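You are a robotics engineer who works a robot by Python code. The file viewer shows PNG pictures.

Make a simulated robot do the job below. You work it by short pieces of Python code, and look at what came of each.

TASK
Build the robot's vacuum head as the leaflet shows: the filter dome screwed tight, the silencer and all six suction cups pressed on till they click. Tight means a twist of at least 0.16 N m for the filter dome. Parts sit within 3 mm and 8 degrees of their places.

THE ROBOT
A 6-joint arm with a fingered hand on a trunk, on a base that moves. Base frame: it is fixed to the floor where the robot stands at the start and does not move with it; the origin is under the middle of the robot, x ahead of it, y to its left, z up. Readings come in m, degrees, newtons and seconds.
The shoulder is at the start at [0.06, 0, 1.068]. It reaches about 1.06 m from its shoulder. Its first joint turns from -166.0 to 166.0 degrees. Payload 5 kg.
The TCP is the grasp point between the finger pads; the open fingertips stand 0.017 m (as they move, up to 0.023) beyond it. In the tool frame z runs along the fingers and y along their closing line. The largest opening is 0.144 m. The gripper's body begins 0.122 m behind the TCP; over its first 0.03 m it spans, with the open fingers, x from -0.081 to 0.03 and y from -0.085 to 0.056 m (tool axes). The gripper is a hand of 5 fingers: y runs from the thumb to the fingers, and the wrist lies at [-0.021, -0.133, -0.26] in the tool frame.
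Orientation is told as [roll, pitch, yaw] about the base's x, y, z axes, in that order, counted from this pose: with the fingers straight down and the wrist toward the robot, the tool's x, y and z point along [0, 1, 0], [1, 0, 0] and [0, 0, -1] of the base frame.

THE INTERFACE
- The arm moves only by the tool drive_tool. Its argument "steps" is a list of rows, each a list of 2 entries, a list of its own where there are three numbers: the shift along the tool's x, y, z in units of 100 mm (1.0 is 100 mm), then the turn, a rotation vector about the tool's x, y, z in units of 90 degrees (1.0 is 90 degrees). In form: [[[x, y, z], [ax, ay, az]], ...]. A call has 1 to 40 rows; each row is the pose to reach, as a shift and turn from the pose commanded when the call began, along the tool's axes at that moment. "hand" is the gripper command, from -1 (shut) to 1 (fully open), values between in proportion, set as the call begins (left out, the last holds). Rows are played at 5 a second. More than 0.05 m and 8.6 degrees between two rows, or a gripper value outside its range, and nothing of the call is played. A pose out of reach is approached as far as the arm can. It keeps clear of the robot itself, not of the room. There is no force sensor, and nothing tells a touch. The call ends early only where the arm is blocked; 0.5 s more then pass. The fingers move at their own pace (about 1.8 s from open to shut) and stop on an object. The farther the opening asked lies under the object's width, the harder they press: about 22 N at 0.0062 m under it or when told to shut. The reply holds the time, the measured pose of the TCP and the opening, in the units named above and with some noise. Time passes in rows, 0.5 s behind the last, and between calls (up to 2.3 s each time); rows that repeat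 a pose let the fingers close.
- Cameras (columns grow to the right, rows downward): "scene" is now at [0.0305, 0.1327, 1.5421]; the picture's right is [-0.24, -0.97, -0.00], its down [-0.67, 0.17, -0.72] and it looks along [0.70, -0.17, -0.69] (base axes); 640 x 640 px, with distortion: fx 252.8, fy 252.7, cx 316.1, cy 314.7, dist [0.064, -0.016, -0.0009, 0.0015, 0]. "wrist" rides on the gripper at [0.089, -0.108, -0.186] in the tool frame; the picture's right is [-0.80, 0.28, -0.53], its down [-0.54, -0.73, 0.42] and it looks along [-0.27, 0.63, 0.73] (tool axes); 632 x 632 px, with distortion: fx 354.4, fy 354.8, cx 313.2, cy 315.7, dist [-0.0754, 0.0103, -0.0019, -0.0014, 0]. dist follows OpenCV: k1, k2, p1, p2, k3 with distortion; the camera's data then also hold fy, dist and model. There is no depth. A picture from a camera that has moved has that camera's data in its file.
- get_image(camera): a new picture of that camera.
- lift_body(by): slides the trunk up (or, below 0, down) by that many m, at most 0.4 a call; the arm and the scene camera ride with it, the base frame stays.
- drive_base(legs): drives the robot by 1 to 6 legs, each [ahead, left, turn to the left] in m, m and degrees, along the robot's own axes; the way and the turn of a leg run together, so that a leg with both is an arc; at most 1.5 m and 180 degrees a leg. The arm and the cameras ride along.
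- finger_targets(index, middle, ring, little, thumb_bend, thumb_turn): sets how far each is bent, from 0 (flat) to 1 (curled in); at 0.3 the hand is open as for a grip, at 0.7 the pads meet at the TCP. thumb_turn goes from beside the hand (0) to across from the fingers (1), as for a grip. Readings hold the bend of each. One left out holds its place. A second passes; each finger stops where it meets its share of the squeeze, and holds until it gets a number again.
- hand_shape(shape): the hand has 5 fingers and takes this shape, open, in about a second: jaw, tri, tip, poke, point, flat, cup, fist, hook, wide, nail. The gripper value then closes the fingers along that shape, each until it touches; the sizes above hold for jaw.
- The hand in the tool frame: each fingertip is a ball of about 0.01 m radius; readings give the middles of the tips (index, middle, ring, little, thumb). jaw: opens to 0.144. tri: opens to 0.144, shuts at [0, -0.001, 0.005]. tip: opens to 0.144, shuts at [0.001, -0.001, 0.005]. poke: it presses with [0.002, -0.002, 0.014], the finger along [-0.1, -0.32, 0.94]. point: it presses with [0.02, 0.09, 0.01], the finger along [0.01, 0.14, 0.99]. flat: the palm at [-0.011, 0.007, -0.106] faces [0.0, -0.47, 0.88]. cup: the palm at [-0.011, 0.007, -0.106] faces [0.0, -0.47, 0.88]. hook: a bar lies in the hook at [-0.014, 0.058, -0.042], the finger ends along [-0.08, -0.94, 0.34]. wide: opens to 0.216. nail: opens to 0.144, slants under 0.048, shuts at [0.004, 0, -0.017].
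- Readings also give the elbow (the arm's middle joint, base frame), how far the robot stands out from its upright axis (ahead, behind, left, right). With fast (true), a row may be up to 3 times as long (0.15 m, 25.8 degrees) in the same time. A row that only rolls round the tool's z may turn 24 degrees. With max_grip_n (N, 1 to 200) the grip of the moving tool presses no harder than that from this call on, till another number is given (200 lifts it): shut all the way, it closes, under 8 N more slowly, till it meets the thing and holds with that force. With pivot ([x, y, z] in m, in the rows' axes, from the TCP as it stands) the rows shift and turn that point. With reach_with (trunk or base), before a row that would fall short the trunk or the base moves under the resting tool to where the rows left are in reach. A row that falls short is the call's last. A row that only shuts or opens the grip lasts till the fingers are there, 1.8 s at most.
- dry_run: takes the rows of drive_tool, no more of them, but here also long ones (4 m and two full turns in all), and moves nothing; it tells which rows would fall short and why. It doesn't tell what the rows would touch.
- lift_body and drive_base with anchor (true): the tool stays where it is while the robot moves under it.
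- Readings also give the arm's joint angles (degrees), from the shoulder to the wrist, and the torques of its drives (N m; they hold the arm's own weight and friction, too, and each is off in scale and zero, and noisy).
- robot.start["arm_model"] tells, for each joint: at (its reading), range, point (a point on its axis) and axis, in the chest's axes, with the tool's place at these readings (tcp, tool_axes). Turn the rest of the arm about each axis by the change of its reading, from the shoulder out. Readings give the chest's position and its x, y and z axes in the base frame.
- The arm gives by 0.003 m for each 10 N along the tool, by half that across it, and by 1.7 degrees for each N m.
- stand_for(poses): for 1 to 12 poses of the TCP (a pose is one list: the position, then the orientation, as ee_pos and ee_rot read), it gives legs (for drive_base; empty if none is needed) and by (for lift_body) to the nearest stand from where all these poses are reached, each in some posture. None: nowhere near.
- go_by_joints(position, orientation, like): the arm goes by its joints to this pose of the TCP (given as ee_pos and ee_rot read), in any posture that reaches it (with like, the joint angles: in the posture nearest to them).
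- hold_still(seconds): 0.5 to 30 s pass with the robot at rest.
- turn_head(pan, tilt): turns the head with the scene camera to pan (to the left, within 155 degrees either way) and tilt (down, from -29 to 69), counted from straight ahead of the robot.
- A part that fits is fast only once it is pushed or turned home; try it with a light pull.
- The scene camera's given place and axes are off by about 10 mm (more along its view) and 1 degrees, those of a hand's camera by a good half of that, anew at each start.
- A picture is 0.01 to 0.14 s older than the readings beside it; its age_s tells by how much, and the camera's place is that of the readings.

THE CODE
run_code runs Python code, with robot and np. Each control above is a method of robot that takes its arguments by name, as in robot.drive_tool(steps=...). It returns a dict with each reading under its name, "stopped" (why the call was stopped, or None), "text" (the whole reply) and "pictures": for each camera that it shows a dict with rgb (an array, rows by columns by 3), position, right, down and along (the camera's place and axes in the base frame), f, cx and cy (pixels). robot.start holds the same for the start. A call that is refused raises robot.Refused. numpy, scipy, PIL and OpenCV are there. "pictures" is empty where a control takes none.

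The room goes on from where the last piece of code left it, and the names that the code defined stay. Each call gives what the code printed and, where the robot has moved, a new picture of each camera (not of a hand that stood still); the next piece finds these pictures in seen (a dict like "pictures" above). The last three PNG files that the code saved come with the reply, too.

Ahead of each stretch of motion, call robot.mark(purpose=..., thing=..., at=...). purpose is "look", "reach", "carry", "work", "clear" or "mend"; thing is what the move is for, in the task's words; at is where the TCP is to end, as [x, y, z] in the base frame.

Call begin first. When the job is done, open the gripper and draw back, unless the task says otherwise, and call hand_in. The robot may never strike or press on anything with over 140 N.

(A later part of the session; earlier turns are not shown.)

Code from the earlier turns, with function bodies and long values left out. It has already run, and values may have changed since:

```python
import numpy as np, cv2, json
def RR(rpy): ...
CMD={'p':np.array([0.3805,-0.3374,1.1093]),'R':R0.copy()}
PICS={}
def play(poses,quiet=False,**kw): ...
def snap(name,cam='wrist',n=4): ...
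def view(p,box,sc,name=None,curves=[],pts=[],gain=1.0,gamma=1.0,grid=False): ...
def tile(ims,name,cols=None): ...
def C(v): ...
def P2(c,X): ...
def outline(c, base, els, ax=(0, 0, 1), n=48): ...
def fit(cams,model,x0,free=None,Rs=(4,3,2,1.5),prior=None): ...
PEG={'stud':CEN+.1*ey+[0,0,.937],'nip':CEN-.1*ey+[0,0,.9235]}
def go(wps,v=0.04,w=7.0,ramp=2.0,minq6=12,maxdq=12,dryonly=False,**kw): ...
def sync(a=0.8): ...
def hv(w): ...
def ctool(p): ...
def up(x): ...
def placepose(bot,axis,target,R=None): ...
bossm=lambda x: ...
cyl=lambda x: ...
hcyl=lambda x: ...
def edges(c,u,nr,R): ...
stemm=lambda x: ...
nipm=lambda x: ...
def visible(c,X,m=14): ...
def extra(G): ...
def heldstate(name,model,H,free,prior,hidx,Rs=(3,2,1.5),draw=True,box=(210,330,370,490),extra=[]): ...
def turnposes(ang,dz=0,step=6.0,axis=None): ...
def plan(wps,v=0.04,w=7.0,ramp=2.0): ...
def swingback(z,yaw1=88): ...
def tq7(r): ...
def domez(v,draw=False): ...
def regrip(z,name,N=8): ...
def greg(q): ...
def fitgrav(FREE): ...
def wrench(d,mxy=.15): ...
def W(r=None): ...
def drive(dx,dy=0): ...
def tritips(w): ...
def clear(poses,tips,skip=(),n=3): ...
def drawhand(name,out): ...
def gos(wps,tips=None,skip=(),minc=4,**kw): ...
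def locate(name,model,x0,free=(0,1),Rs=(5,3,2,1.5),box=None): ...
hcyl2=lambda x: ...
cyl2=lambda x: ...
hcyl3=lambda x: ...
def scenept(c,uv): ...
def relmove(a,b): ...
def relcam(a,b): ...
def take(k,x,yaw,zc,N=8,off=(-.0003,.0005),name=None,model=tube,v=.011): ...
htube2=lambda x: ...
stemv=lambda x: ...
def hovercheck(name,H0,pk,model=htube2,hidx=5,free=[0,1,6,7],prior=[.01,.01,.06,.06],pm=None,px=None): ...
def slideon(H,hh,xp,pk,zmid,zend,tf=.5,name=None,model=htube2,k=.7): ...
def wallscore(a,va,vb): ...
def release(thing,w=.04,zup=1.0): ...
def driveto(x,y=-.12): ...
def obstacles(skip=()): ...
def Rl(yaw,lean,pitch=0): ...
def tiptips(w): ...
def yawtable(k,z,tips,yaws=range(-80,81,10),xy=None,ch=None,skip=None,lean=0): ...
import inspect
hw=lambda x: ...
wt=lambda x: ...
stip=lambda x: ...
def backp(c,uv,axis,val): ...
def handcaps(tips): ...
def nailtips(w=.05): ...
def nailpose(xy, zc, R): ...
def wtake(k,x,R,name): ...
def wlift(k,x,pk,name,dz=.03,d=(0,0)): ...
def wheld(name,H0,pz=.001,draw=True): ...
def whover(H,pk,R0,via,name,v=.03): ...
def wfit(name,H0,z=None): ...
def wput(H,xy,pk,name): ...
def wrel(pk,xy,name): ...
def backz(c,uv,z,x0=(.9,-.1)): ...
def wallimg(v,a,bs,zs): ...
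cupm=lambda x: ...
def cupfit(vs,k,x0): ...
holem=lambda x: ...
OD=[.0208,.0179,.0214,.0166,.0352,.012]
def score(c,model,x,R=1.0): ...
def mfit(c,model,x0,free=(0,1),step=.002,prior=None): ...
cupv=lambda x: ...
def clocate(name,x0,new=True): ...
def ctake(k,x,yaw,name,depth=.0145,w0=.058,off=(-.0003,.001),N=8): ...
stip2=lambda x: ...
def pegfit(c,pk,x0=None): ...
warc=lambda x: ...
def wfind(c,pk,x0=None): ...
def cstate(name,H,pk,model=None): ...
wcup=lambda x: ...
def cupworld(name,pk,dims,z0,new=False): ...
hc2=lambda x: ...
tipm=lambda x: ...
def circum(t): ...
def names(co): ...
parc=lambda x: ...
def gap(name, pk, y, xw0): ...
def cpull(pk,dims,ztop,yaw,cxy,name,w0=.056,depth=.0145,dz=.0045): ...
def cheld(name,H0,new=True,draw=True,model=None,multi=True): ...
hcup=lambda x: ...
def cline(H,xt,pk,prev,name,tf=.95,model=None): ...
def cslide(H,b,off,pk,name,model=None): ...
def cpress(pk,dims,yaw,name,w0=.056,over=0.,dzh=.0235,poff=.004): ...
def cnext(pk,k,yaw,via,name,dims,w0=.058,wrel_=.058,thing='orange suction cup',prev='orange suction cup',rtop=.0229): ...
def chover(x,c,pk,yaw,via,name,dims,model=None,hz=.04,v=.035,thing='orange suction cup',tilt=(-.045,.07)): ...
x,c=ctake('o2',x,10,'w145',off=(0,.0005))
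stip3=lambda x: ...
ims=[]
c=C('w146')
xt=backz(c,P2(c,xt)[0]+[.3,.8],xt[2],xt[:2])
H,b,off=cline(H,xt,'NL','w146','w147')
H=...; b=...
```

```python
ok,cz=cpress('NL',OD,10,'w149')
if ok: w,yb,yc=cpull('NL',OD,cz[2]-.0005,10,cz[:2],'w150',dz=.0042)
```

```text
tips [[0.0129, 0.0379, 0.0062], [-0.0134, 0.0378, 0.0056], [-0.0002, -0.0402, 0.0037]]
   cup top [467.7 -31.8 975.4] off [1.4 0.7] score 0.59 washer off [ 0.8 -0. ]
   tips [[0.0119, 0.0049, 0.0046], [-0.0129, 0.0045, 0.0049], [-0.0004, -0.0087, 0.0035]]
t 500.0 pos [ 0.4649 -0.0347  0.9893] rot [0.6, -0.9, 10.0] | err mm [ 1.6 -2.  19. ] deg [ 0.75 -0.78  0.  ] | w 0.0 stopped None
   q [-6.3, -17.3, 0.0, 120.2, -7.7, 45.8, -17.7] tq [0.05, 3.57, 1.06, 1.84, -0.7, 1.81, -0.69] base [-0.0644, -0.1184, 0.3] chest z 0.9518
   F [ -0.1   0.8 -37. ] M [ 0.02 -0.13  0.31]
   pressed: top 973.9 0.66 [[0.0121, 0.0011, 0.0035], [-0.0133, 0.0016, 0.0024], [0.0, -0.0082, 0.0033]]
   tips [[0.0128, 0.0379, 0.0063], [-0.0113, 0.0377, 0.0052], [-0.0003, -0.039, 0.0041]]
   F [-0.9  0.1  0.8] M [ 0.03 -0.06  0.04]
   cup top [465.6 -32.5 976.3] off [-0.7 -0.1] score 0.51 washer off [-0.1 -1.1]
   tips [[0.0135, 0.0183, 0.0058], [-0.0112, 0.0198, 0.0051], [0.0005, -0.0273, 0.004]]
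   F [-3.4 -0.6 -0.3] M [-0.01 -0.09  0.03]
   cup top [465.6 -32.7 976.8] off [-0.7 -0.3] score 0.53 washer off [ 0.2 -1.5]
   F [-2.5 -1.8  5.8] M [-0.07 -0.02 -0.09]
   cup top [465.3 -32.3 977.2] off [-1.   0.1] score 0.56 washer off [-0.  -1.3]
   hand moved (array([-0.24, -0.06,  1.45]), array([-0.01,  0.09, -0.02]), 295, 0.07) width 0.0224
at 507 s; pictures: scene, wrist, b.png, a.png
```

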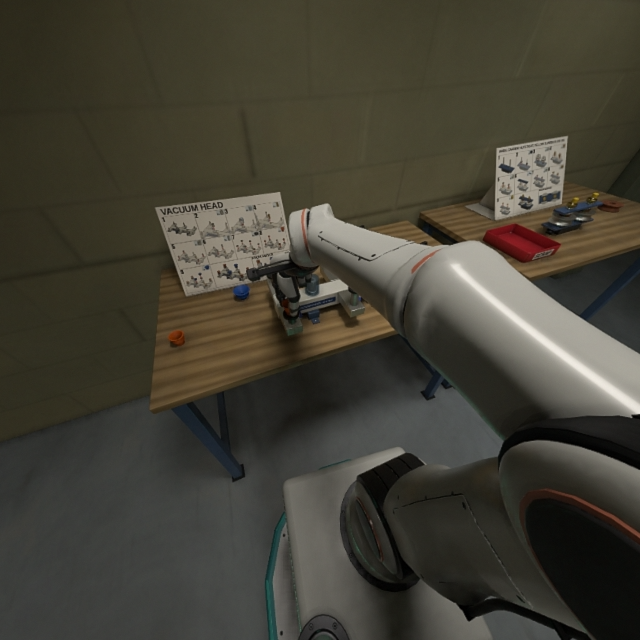

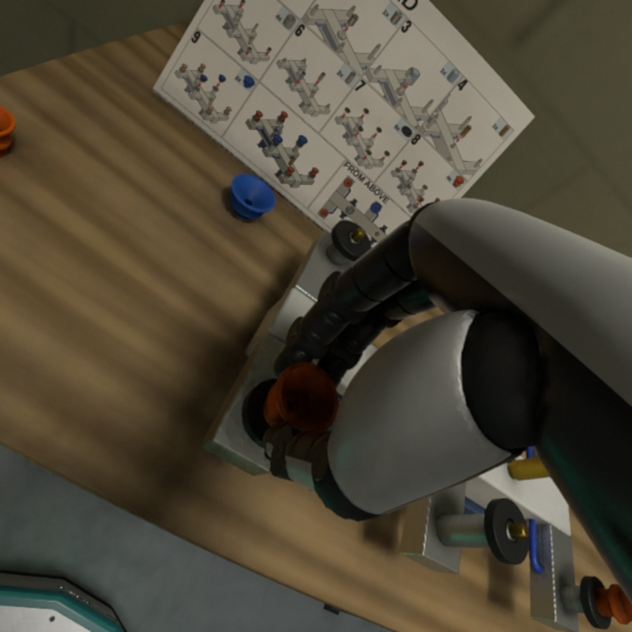

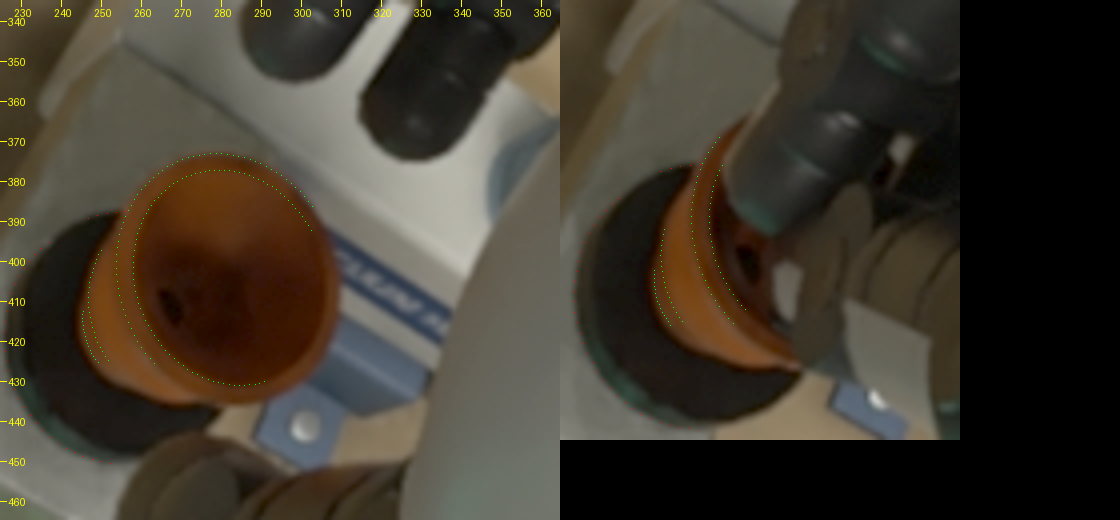

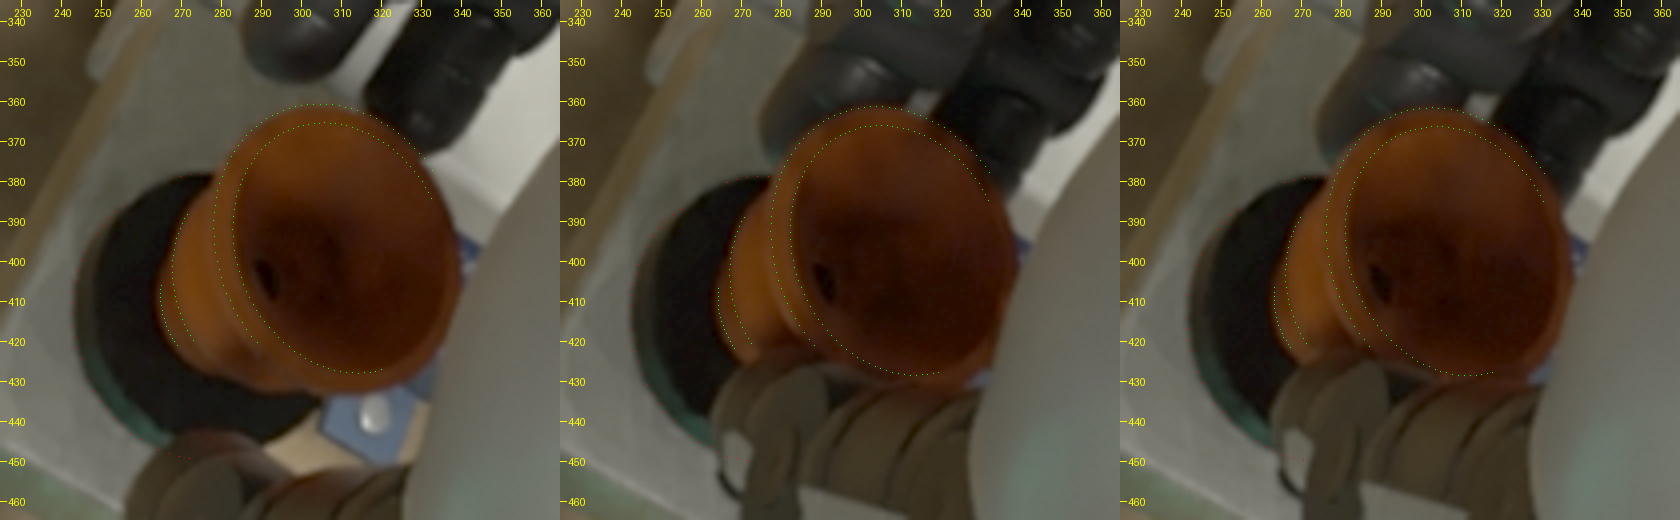

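```python
r=play([(CMD['p']+[.0013,.0007,.0005],CMD['R'].copy())],quiet=True);w=W()
yd,id_=cupworld('w151','NL',OD,.976,new=True);print(relmove('w150','w151'));id_.save('a.png')
```

```text
F [0.4 1.2 6.1] M [-0.14  0.01 -0.11]
   cup top [466.2 -32.8 977.3] off [-0.1 -0.4] score 0.5 washer off [ 0.9 -1.7]
(array([0.54, 0.78, 0.95]), array([-0.04, -0.11,  0.  ]), 295, 0.08)
at 507 s; pictures: scene, wrist, a.png
```

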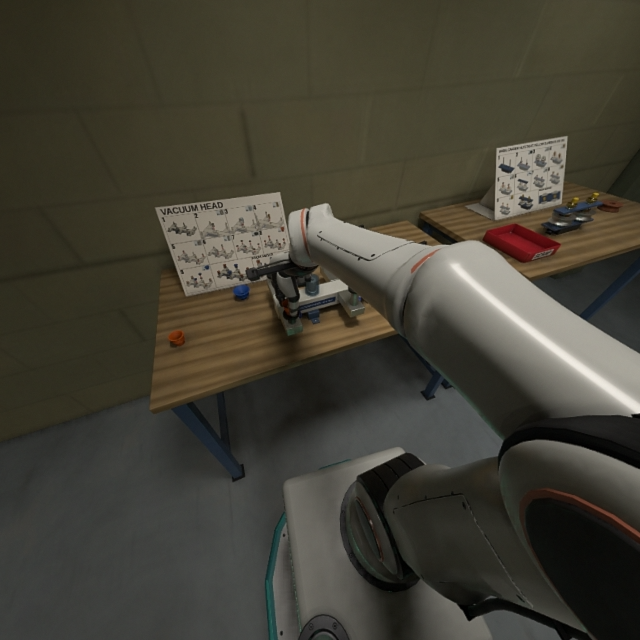

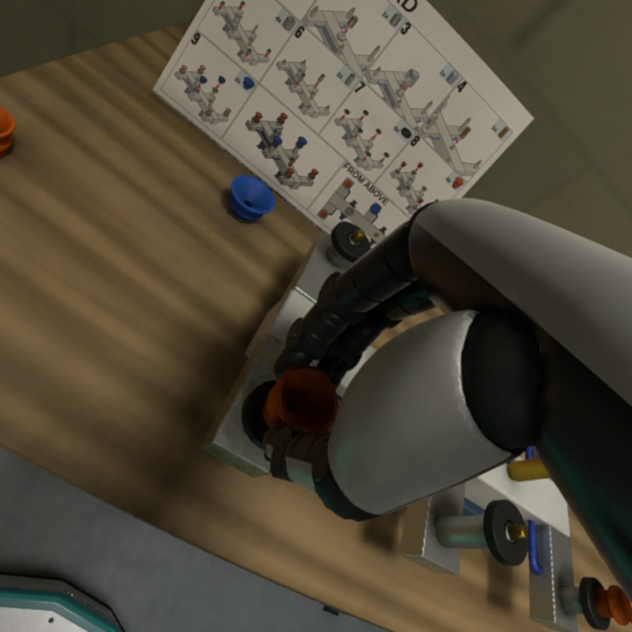

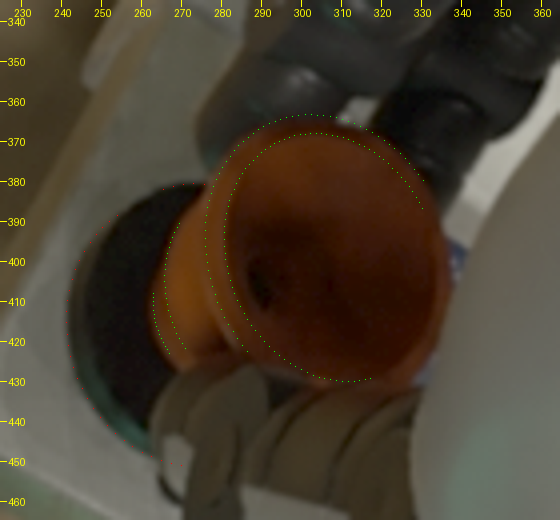

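```python
x,c=cnext('NL','o1',22,[([.49,.08,1.015],(0,0,14),.035)],'w152',OD)
```

```text
tips [[0.0123, 0.0394, 0.0063], [-0.0123, 0.0391, 0.0062], [0.0007, -0.0416, 0.0042]]
   clear [('NL', 4, 8), ('arm', 52, 2), ('beam', 58, 2)]
t 513.6 pos [0.5427 0.3056 0.9053] rot [-0.1, 0.3, 22.1] | err mm [-2.4 -1.3  0.3] deg [-0.21  0.24  0.1 ] | w 0.0588 stopped None
   q [-39.3, 20.1, 0.0, 89.8, -28.6, 41.6, 18.0] tq [1.36, -29.05, 1.54, -18.01, -0.4, -1.76, 0.02] base [-0.0644, -0.1183, 0.3] chest z 0.9524
   found [544.6 305.9 855.5] moved [-0.5 -1.   0. ] score 0.55 0.09 tool [-1.   2.1 50. ]
at 514 s; pictures: scene, wrist, a.png
```

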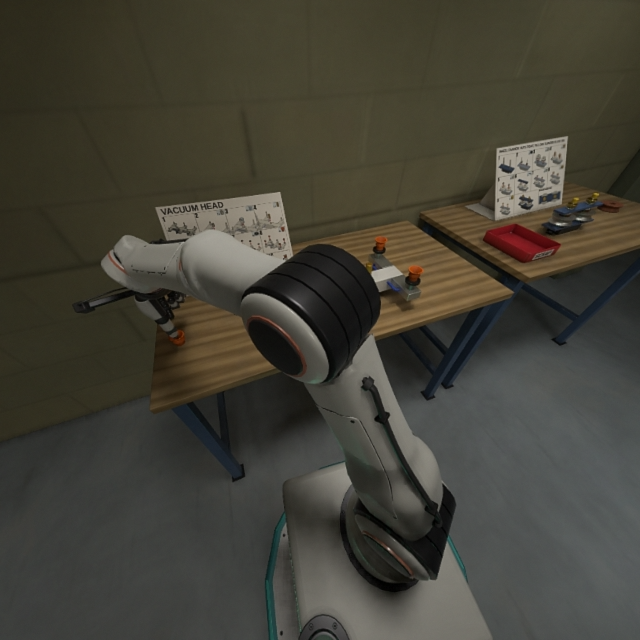

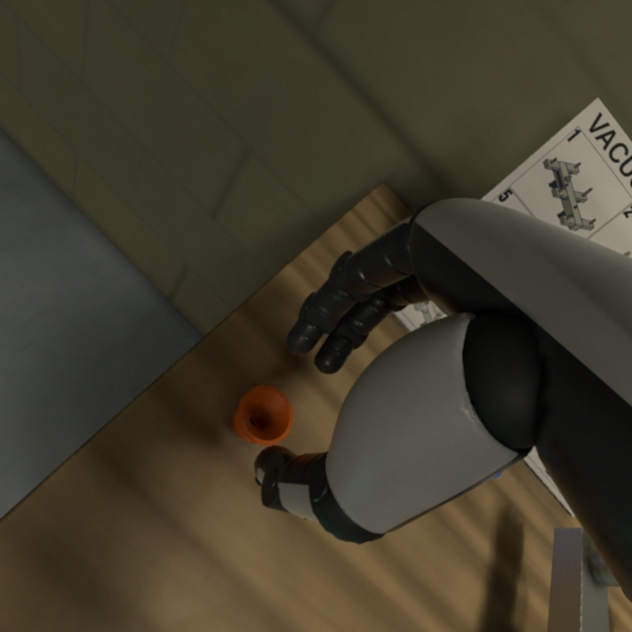

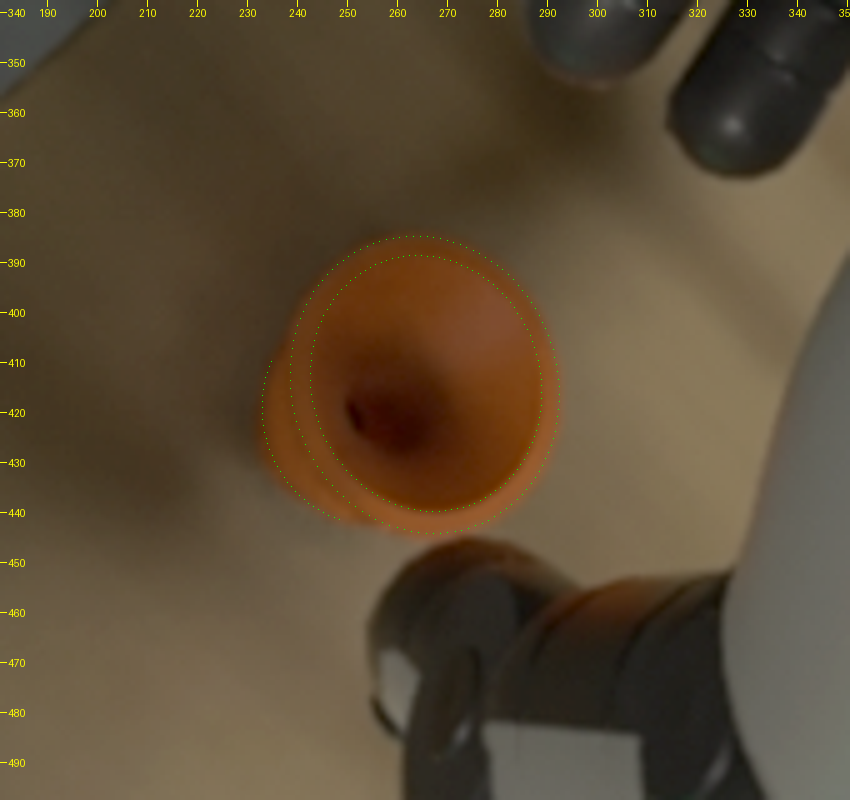

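```python
stip2=stip3
x,c=ctake('o1',x,22,'w153',off=(0,.0005),depth=.015)
H0,H,xt=chover(x,c,'FL',15,lambda c0,pp,R:[(c0+[.01,-.025,.11],None,.03),([.63,.08,1.02],R,.04)],'w154',OD,tilt=(-.02,.045))
```

```text
clear [('leaflet', 159, 3), ('b1', 162, 7), ('NL', 230, 14)]
t 515.5 pos [0.545  0.305  0.8445] rot [-0.1, 0.4, 22.1] | err mm [ 0.9 -0.7 -1. ] deg [-0.24  0.33  0.1 ] | w 0.0588 stopped None
   q [-39.1, 23.4, 0.0, 93.9, -30.1, 33.4, 24.5] tq [0.73, -29.59, 0.89, -17.23, -0.49, -1.67, 0.09] base [-0.0644, -0.1183, 0.3] chest z 0.9523
   F [ 0.  -0.  -0.3] M [ 0.01 -0.07 -0.08]
   found [545.2 305.6 855.5] moved [ 0.6 -0.3  0. ] score 0.58 0.15 tool [  0.8   0.3 -11.1]
t 517.4 pos [0.545  0.305  0.8448] rot [-0.1, 0.3, 22.1] | err mm [-0.   0.1  0.1] deg [-0.01  0.05  0.05] | w 0.0237 stopped None
   q [-39.1, 23.4, 0.0, 93.9, -30.2, 33.4, 24.5] tq [0.94, -28.89, 1.05, -17.02, -0.51, -1.53, 0.02] base [-0.0644, -0.1183, 0.3] chest z 0.9524
   tips [[0.0125, 0.0192, 0.0047], [-0.0122, 0.0179, 0.0067], [0.0017, -0.0272, 0.0045]]
   F [ 0.1 -0.4 -1. ] M [ 0.   -0.04 -0.04]
   found [543.6 305.9 855.5] moved [-1.7  0.3  0. ] score 0.58 0.16 tool [  1.   -1.1 -10. ]
   clear [('arm', 91, 8), ('stud', 98, 8), ('beam', 100, 8)]
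t 521.3 pos [ 0.6663 -0.0094  1.0138] rot [-0.7, -2.7, 15.2] | err mm [-0.4  0.7  0. ] deg [ 0.46 -0.    0.19] | w 0.0212 stopped None
   q [-5.6, 13.7, 0.0, 84.2, -5.2, 49.8, -26.6] tq [-0.42, -26.3, 1.38, -19.18, 0.51, -1.74, 0.02] base [-0.0644, -0.1183, 0.3] chest z 0.9516
   [[0.0118, 0.0201, 0.0054], [-0.0116, 0.0176, 0.0061], [-0.0006, -0.0269, 0.0057]] (array([ 0.0024, -0.0026]), np.float64(0.024530286700393405), np.float64(0.005733333333333333))
   H [  2.   -2.1 -11.2] [1.1 1.7] bot [ 1.3 -3.1 24. ] at tips [ 1.7 -2.6] score 0.6 0.15 w 0.0212
   tip [1.92 0.16] 0.48 washer [ 0.69 -0.02] 0.05
at 521 s; pictures: scene, wrist, a.png
```

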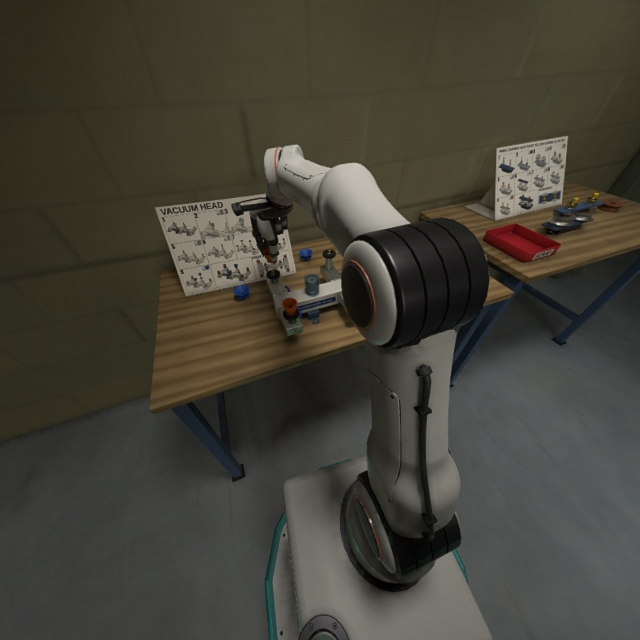

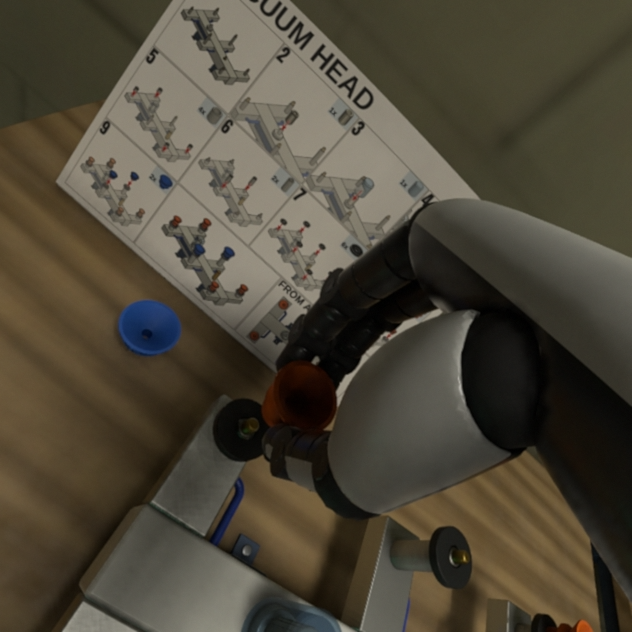

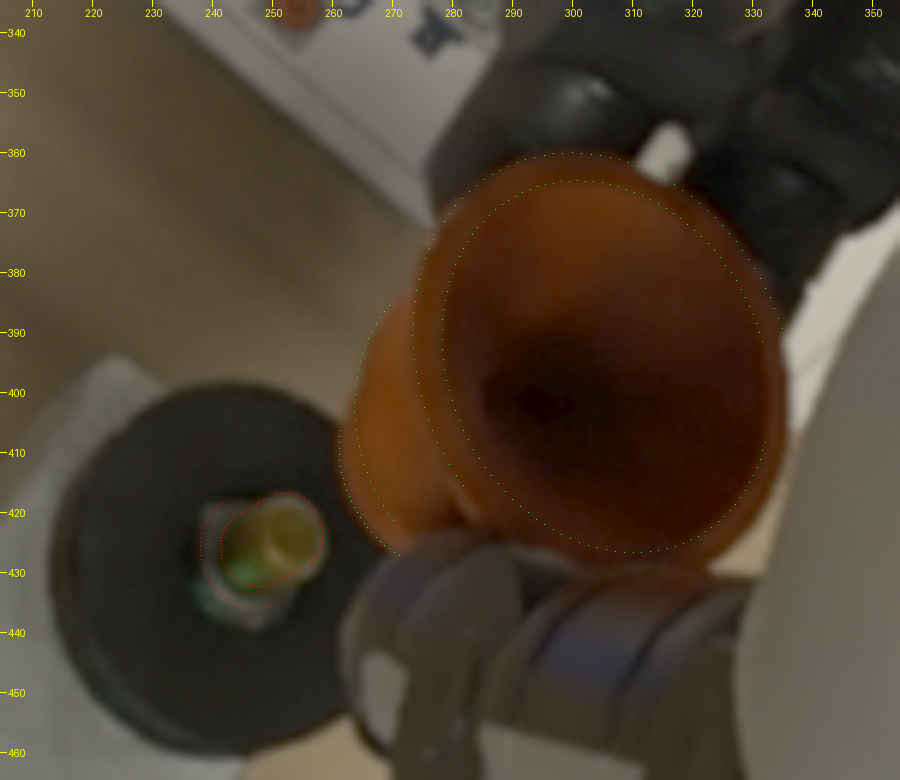

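```python
c=C('w154');xt=backz(c,P2(c,xt)[0]+[.1,.6],xt[2],xt[:2]);print(((xt-PEG['FL'])*1e3).round(2))
H,b,off=cline(H,xt,'FL','w154','w155')
if np.linalg.norm(off)<.003: ok,H,b=cslide(H,b,off,'FL','w156')
```

```text
[ 1.63 -0.17  0.  ]
t 523.0 pos [ 0.6702 -0.0119  0.977 ] rot [1.0, -2.1, 15.2] | err mm [ 0.9 -1.3 -0.6] deg [ 0.04 -0.47  0.11] | w 0.0223 stopped None
   q [-4.6, 15.5, 0.0, 86.8, -0.5, 46.1, -28.5] tq [0.27, -27.29, 1.54, -18.72, 0.65, -1.68, -0.05] base [-0.0644, -0.1183, 0.3] chest z 0.9516
   F [ 0.4  0.5 -0.5] M [-0.03 -0.01  0.09]
   H [  3.4  -2.4 -11.2] [2.6 0.7] bot [ 1.8 -2.9 24. ] at tips [ 2.7 -2.7] score 0.59 0.18 w 0.0223
   foot [667.7 -10.4 952.8] peg [667.1 -10.3] off [ 0.63 -0.11] by readings [ 1.21 -0.83] lean [-1.7  1.2]
   F [-1.8  3.1 -8.2] M [-0.03 -0.   -0.05]
CHECK
   H [  5.8  -4.9 -17. ] [ 3.1 -0.2] bot [ 3.8 -4.8 18.2] at tips [ 4.5 -4.8] score 0.37 0.17 w 0.0223
   foot [665.4  -8.8 955.9] off [0.5 0.6] under tip -6.3 lean [-2.6  1.6] T-cmd [ 1.7 -1.2  4.9]
at 524 s; pictures: scene, wrist, a.png
```

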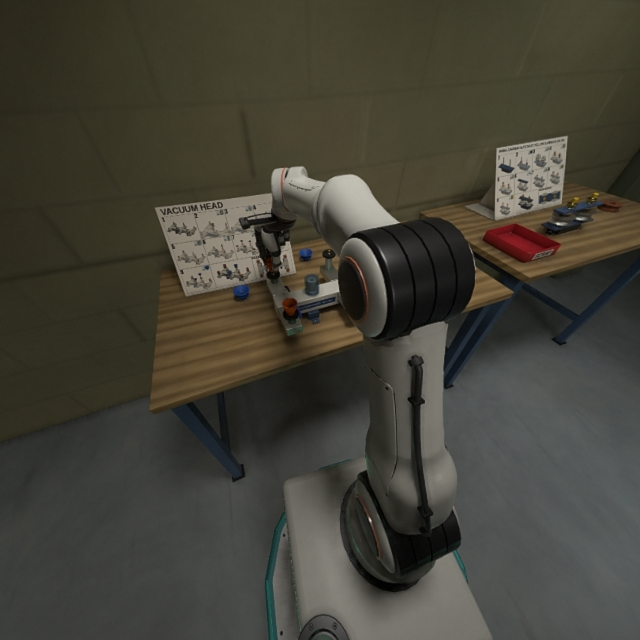

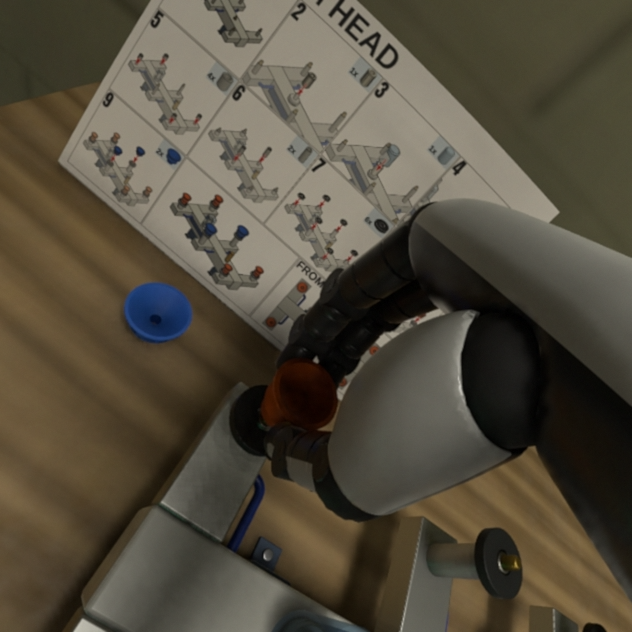

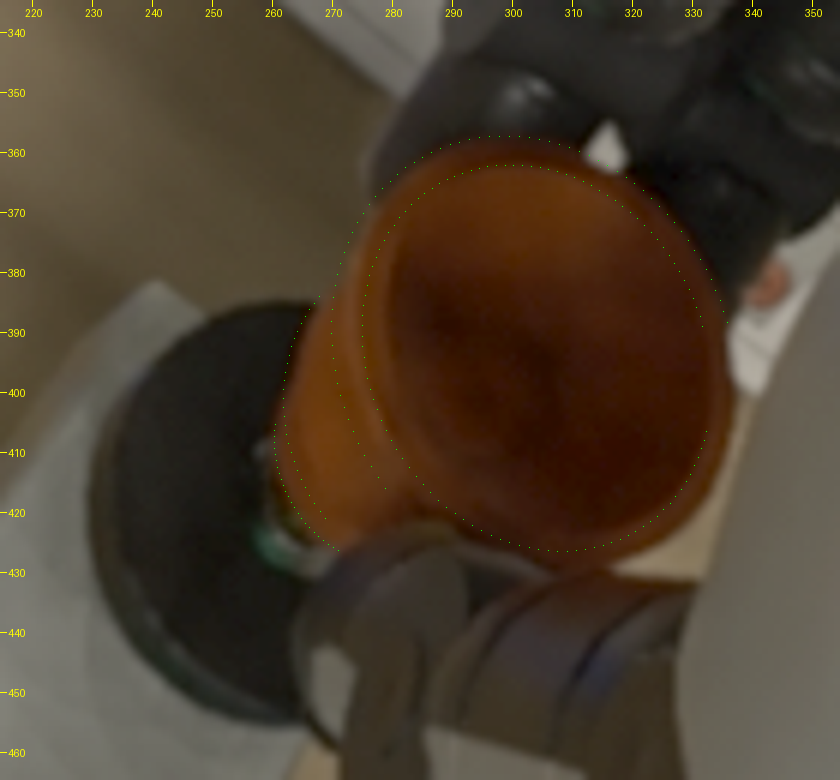

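```python
def hfix(name,H0,z,model=None):
    model=model or hcup;ct=ctool(PICS[name]);res=[];H0=np.array(H0,float);d=H0[:3]-ct['position'];H0[:3]+=d*(z-H0[2])/d[2]
    for dx,dy in ((0,0),(-.001,.001),(.001,-.001),(.001,.001),(-.001,-.001)):
        for tx,ty in ((0,0),(0,.04),(-.04,0),(.04,0),(0,-.04)):
            y=H0.copy();y[:2]+=[dx,dy];y[-2:]+=[tx,ty];y,e=fit([ct],model,y,free=[0,1,9,10],prior=[.005,.005,.1,.1],Rs=(2.5,2,1.5));res.append((score(ct,model,y),y))
    res.sort(key=lambda a:-a[0]);return res[0][1],res[0][0]
dw=xt[:2]-wfind(C('w154'),'FL')[:2];ims=[]
for v in ('w155','w156'):
    c=C(v);peg=wfind(c,'FL')[:2]+dw
    for z in (-.0095,-.0112):
        Hq,s_=hfix(v,np.r_[.003,-.0023,-.0112,OD,.03,.02],z);b=c['T']+c['TR']@(Hq[:3]-up(Hq)*Hq[7])
        print(v,z,(Hq[:2]*1e3).round(1),np.degrees(Hq[-2:]).round(1),round(s_,2),'foot',(b*1e3).round(1),'off',((b[:2]-peg)*1e3).round(2),'lean',np.degrees((c['TR']@up(Hq))[:2]).round(1))
    ims.append(view(c,(240,380,300,440),12,curves=[outline(ctool(PICS[v]),*hcup(Hq),n=120)[0],(outline(c,*stip3(np.r_[peg,PEG['FL'][2]]),n=80)[0],'red')],gamma=.5,grid=True))
tile(ims,'a.png')
```

```text
w155 -0.0095 [ 2.8 -1.7] [ 2.3 -0.1] 0.56 foot [669.2 -10.2 951.2] off [2.09 0.14] lean [-2.5  0.7]
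w155 -0.0112 [ 3.4 -2.5] [2.6 0.6] 0.59 foot [667.8 -10.1 952.9] off [0.72 0.19] lean [-1.8  1.2]
w156 -0.0095 [1.9 0.6] [0.  1.8] 0.47 foot [670.2  -9.5 948.5] off [4.08 0.54] lean [ 0.1 -0.9]
w156 -0.0112 [ 2.4 -0.4] [0.3 2.5] 0.53 foot [668.8  -9.5 950.2] off [2.64 0.49] lean [ 0.7 -0.5]
at 524 s; pictures: a.png
```

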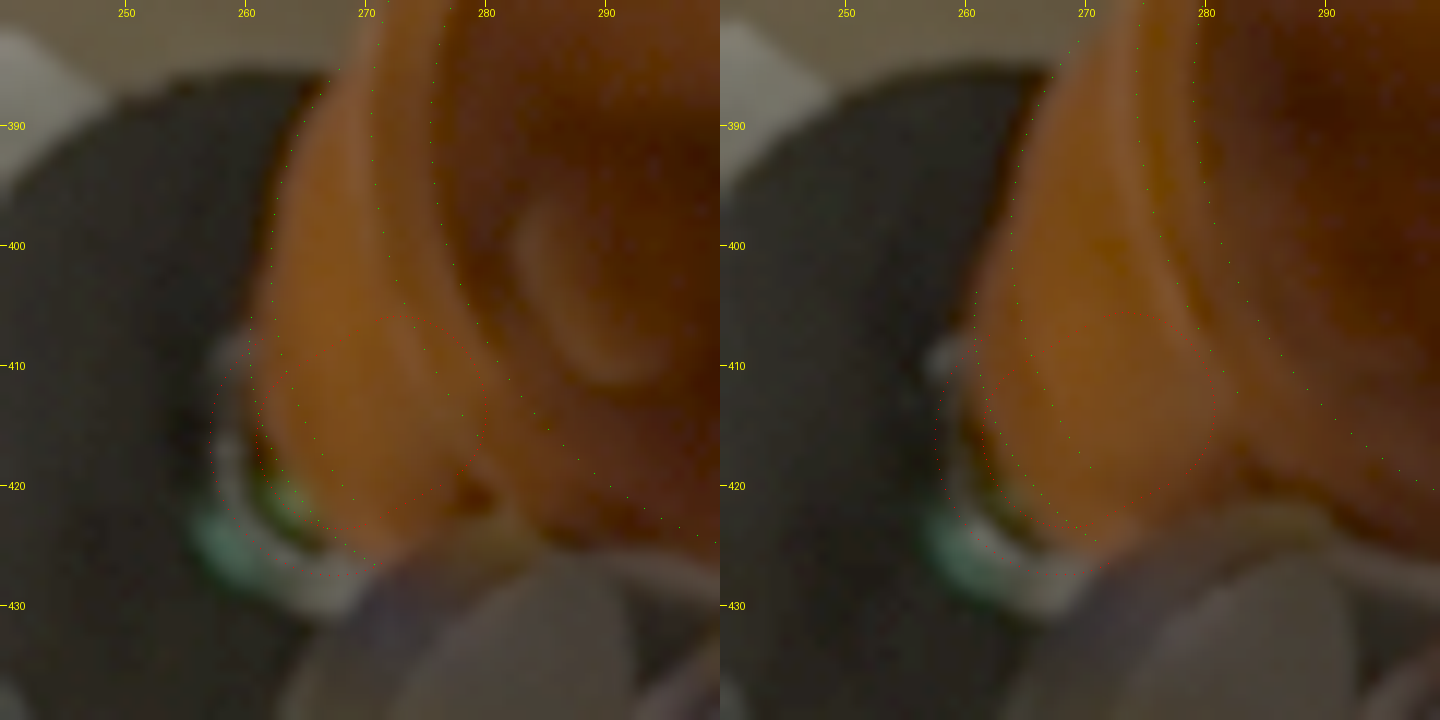

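```python
robot.mark(purpose='mend',thing='orange suction cup',at=[*PEG['FL'][:2],.965])
c0=CMD['p'].copy()
r=go([(c0+[0,0,.007],None,.004),(c0+[-.0022,-.0005,.008],None,.003)],ramp=1.0);W();snap('w157',n=10)
c=C('w157');dw2=dw+[-.001,-.0003];peg=wfind(c,'FL')[:2]+dw2
Hq,s_=hfix('w157',np.r_[.003,-.0015,-.0112,OD,.02,.02],-.0110);b=c['T']+c['TR']@(Hq[:3]-up(Hq)*Hq[7])
print((Hq[:2]*1e3).round(1),np.degrees(Hq[-2:]).round(1),round(s_,2),'foot',(b*1e3).round(1),'off',((b[:2]-peg)*1e3).round(2),'lean',np.degrees((c['TR']@up(Hq))[:2]).round(1))
im=view(c,(240,380,300,440),12,curves=[outline(ctool(PICS['w157']),*hcup(Hq),n=120)[0],(outline(c,*stip3(np.r_[peg,PEG['FL'][2]]),n=80)[0],'red')],gamma=.5,grid=True)
c_=C('w154');pg=wfind(c_,'FL')[:2]+dw2
tile([im,view(c_,(220,395,280,455),12,curves=[(outline(c_,*stip3(np.r_[pg,PEG['FL'][2]]),n=80)[0],'red')],gamma=.5,grid=True)],'a.png')
```

```text
t 525.4 pos [ 0.6671 -0.011   0.9762] rot [1.1, -1.7, 15.2] | err mm [ 0.5  0.  -1.1] deg [ 0.04 -0.05  0.11] | w 0.0223 stopped None
   q [-4.5, 15.4, 0.0, 86.9, -0.6, 46.6, -28.6] tq [0.5, -28.01, 1.53, -18.7, 0.66, -1.47, 0.0] base [-0.0644, -0.1183, 0.3] chest z 0.9515
   F [-1.   0.1  0.5] M [-0.01 -0.02  0.01]
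[ 3.6 -1.1] [0.9 2. ] 0.56 foot [664.5  -8.3 952.6] off [-0.75  1.63] lean [ 0.4 -0.1]
at 525 s; pictures: scene, wrist, a.png
```

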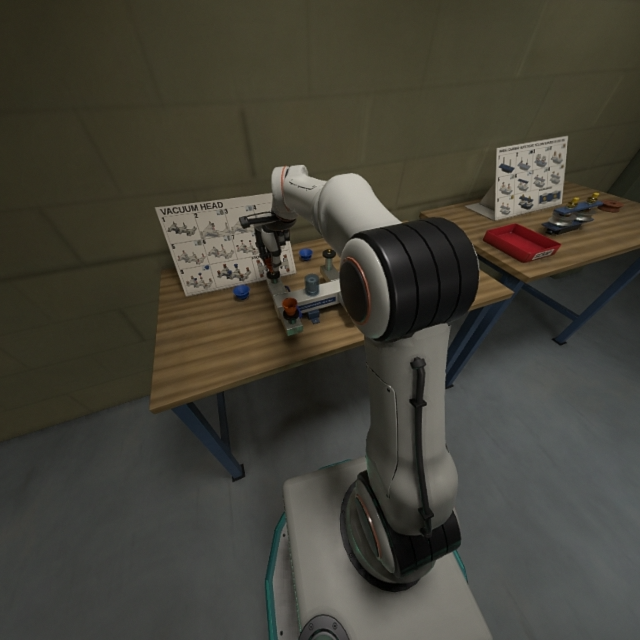

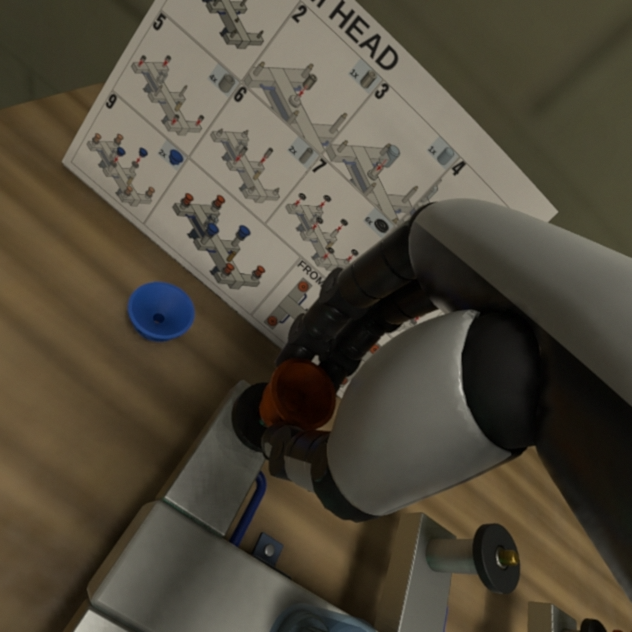

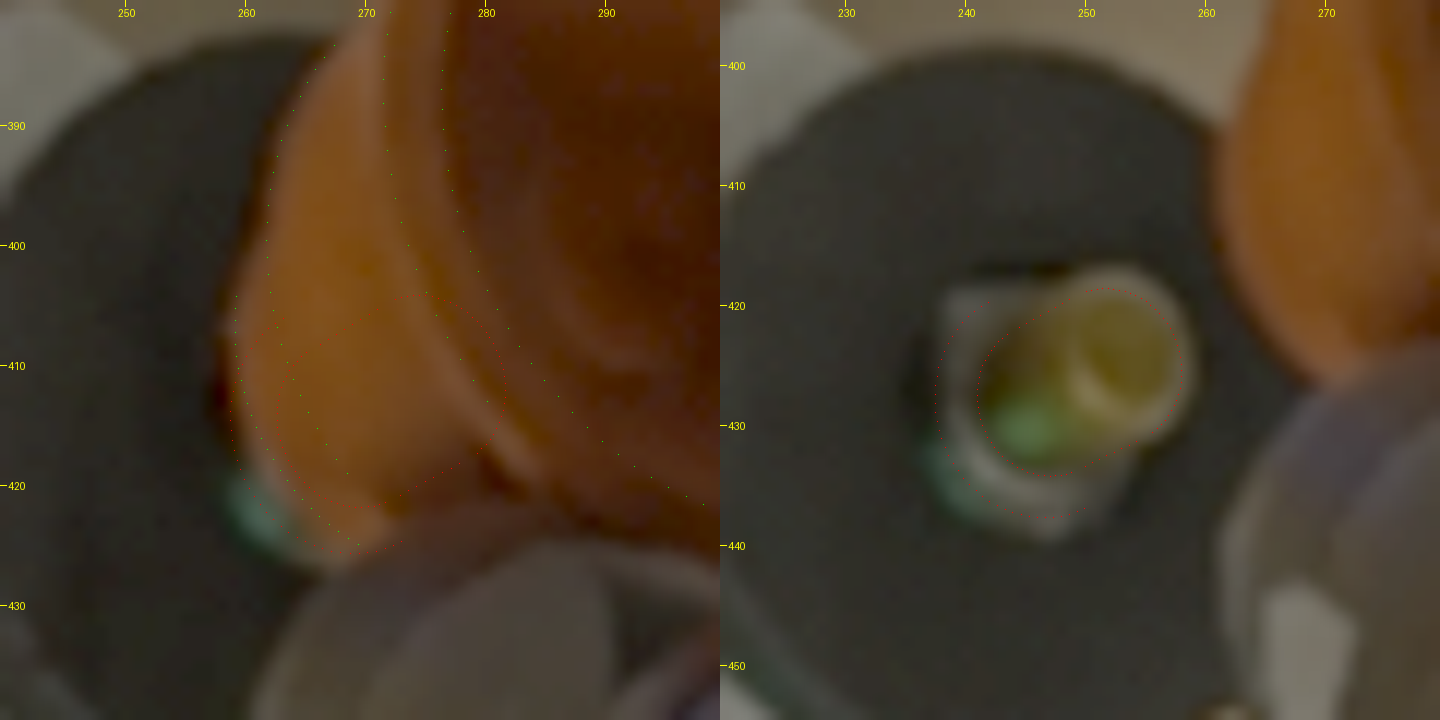

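```python
H=Hq.copy();ok,H,b=cslide(H,b,np.array([-.0007,.0016]),'FL','w158')
```

```text
F [-1.8 -0.6 -0.1] M [-0.06  0.07  0.04]
t 527.6 pos [ 0.6679 -0.0126  0.9656] rot [1.2, -1.8, 15.3] | err mm [ 0.3 -0.1  1.4] deg [ 0.16 -0.12  0.21] | w 0.0211 stopped None
   q [-4.4, 15.7, 0.0, 88.2, 0.6, 44.8, -28.8] tq [1.09, -25.87, 1.36, -17.68, 0.44, -1.31, -0.01] base [-0.0644, -0.1183, 0.3] chest z 0.9516
   F [-0.4 -0.6 -2.1] M [ 0.01  0.03 -0.04]
   H [  3.6  -1.9 -12.9] [-0.8  2.6] bot [ 4.1 -3.4 22.3] at tips [ 3.9 -2.7] score 0.65 0.15 w 0.0211
   foot [663.8  -9.4 943.2] off [-1.  0.] under tip 6.3 lean [ 1.2 -1.7] T-cmd [ 0.1 -0.6  1.3]
at 528 s; pictures: scene, wrist, a.png
```

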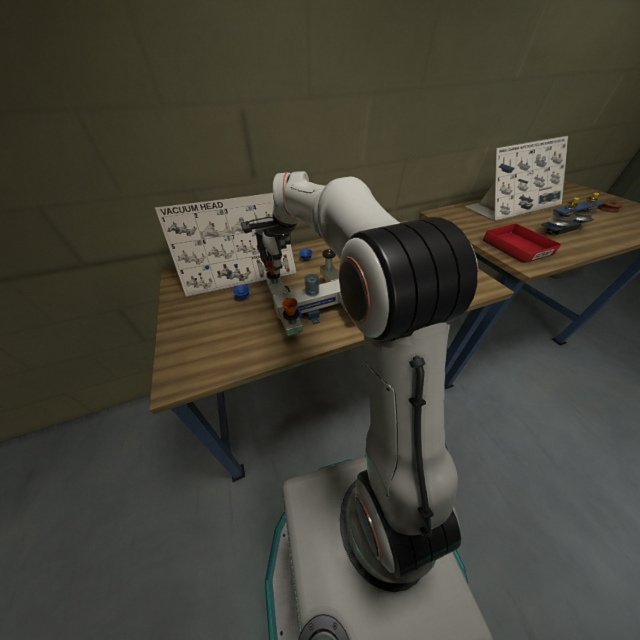

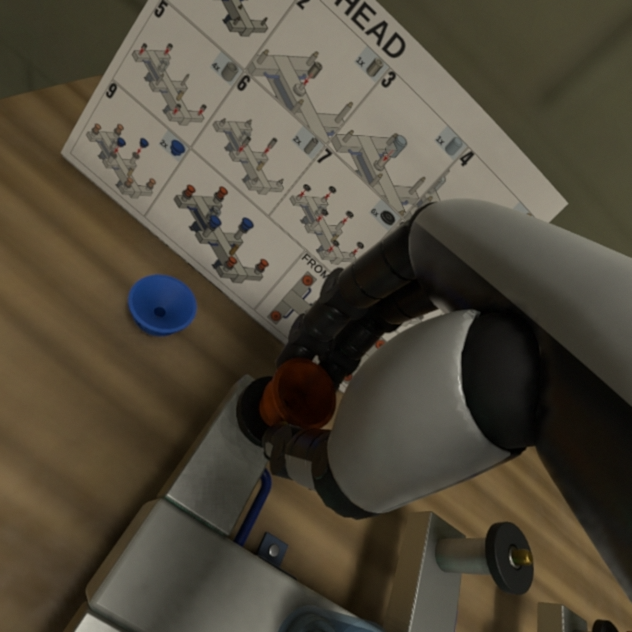

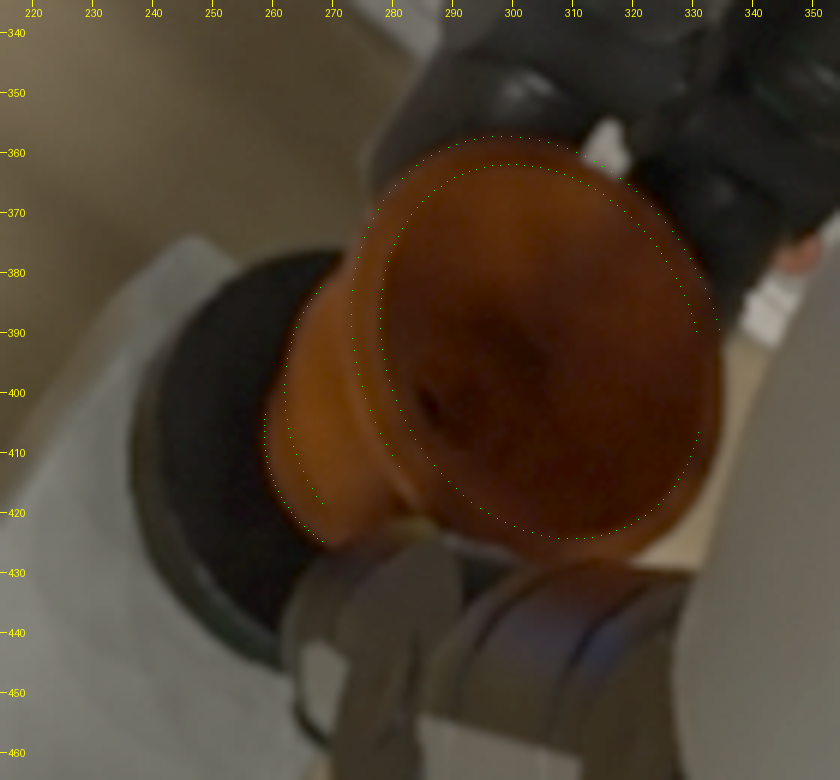

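```python
src=inspect.getsource(cpull).replace("CMD['p']+[0,0,dz]","CMD['p']+[*(-np.clip(w0_[:2],-4,4)*.00035*(np.abs(w0_[:2])>1.5)),dz]");exec(src)
ok,cz=cpress('FL',OD,15,'w159')
if ok: w,yb,yc=cpull('FL',OD,cz[2]-.0005,15,cz[:2],'w160',dz=.0044)
```

```text
tips [[0.0117, 0.038, 0.0061], [-0.012, 0.0378, 0.0053], [0.0, -0.0391, 0.0053]]
   cup top [665.7 -11.2 974.8] off [ 0.8 -1.8] score 0.59 washer off [ 0.4 -1.5]
   tips [[0.0134, 0.0051, 0.0054], [-0.0112, 0.0068, 0.003], [0.0002, -0.0061, 0.0031]]
t 535.0 pos [ 0.6623 -0.0103  0.9906] rot [0.8, -1.3, 15.1] | err mm [ 0.7  1.4 20.2] deg [ 1.11 -1.05  0.11] | w 0.0 stopped None
   q [-5.0, 15.2, 0.0, 85.1, -2.9, 49.3, -27.7] tq [1.16, -6.33, 1.37, -0.83, -1.61, 1.1, -0.86] base [-0.0644, -0.1183, 0.3] chest z 0.9518
   F [ -0.6  -1.8 -32.3] M [-0.13 -0.08  0.33]
   pressed: top 973.5 0.54 [[0.0121, 0.0047, 0.0047], [-0.0129, 0.0067, 0.0045], [-0.0002, -0.0052, 0.0027]]
   tips [[0.0134, 0.0378, 0.006], [-0.012, 0.0372, 0.006], [-0.0002, -0.0388, 0.004]]
   F [ 0.5  0.4 -0.5] M [ 0.03 -0.   -0.03]
   cup top [665.  -10.  976.9] off [ 0.1 -0.6] score 0.57 washer off [ 1. -1.]
   tips [[0.0135, 0.0215, 0.0055], [-0.0119, 0.0194, 0.0054], [0.0001, -0.0248, 0.0036]]
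   F [-0.6 -0.2  0.6] M [ 0.05 -0.01 -0.02]
   cup top [665.   -9.9 976.9] off [ 0.1 -0.5] score 0.54 washer off [ 0.9 -1. ]
   F [-1.8 -0.2  6.9] M [-0.04 -0.03 -0.09]
   cup top [665.1  -9.6 976.9] off [ 0.2 -0.2] score 0.59 washer off [ 1.1 -0.7]
   hand moved (array([-0.24, -0.1 ,  1.18]), array([-0.  , -0.09, -0.01]), 298, 0.06) width 0.0218
at 542 s; pictures: scene, wrist, b.png, a.png
```

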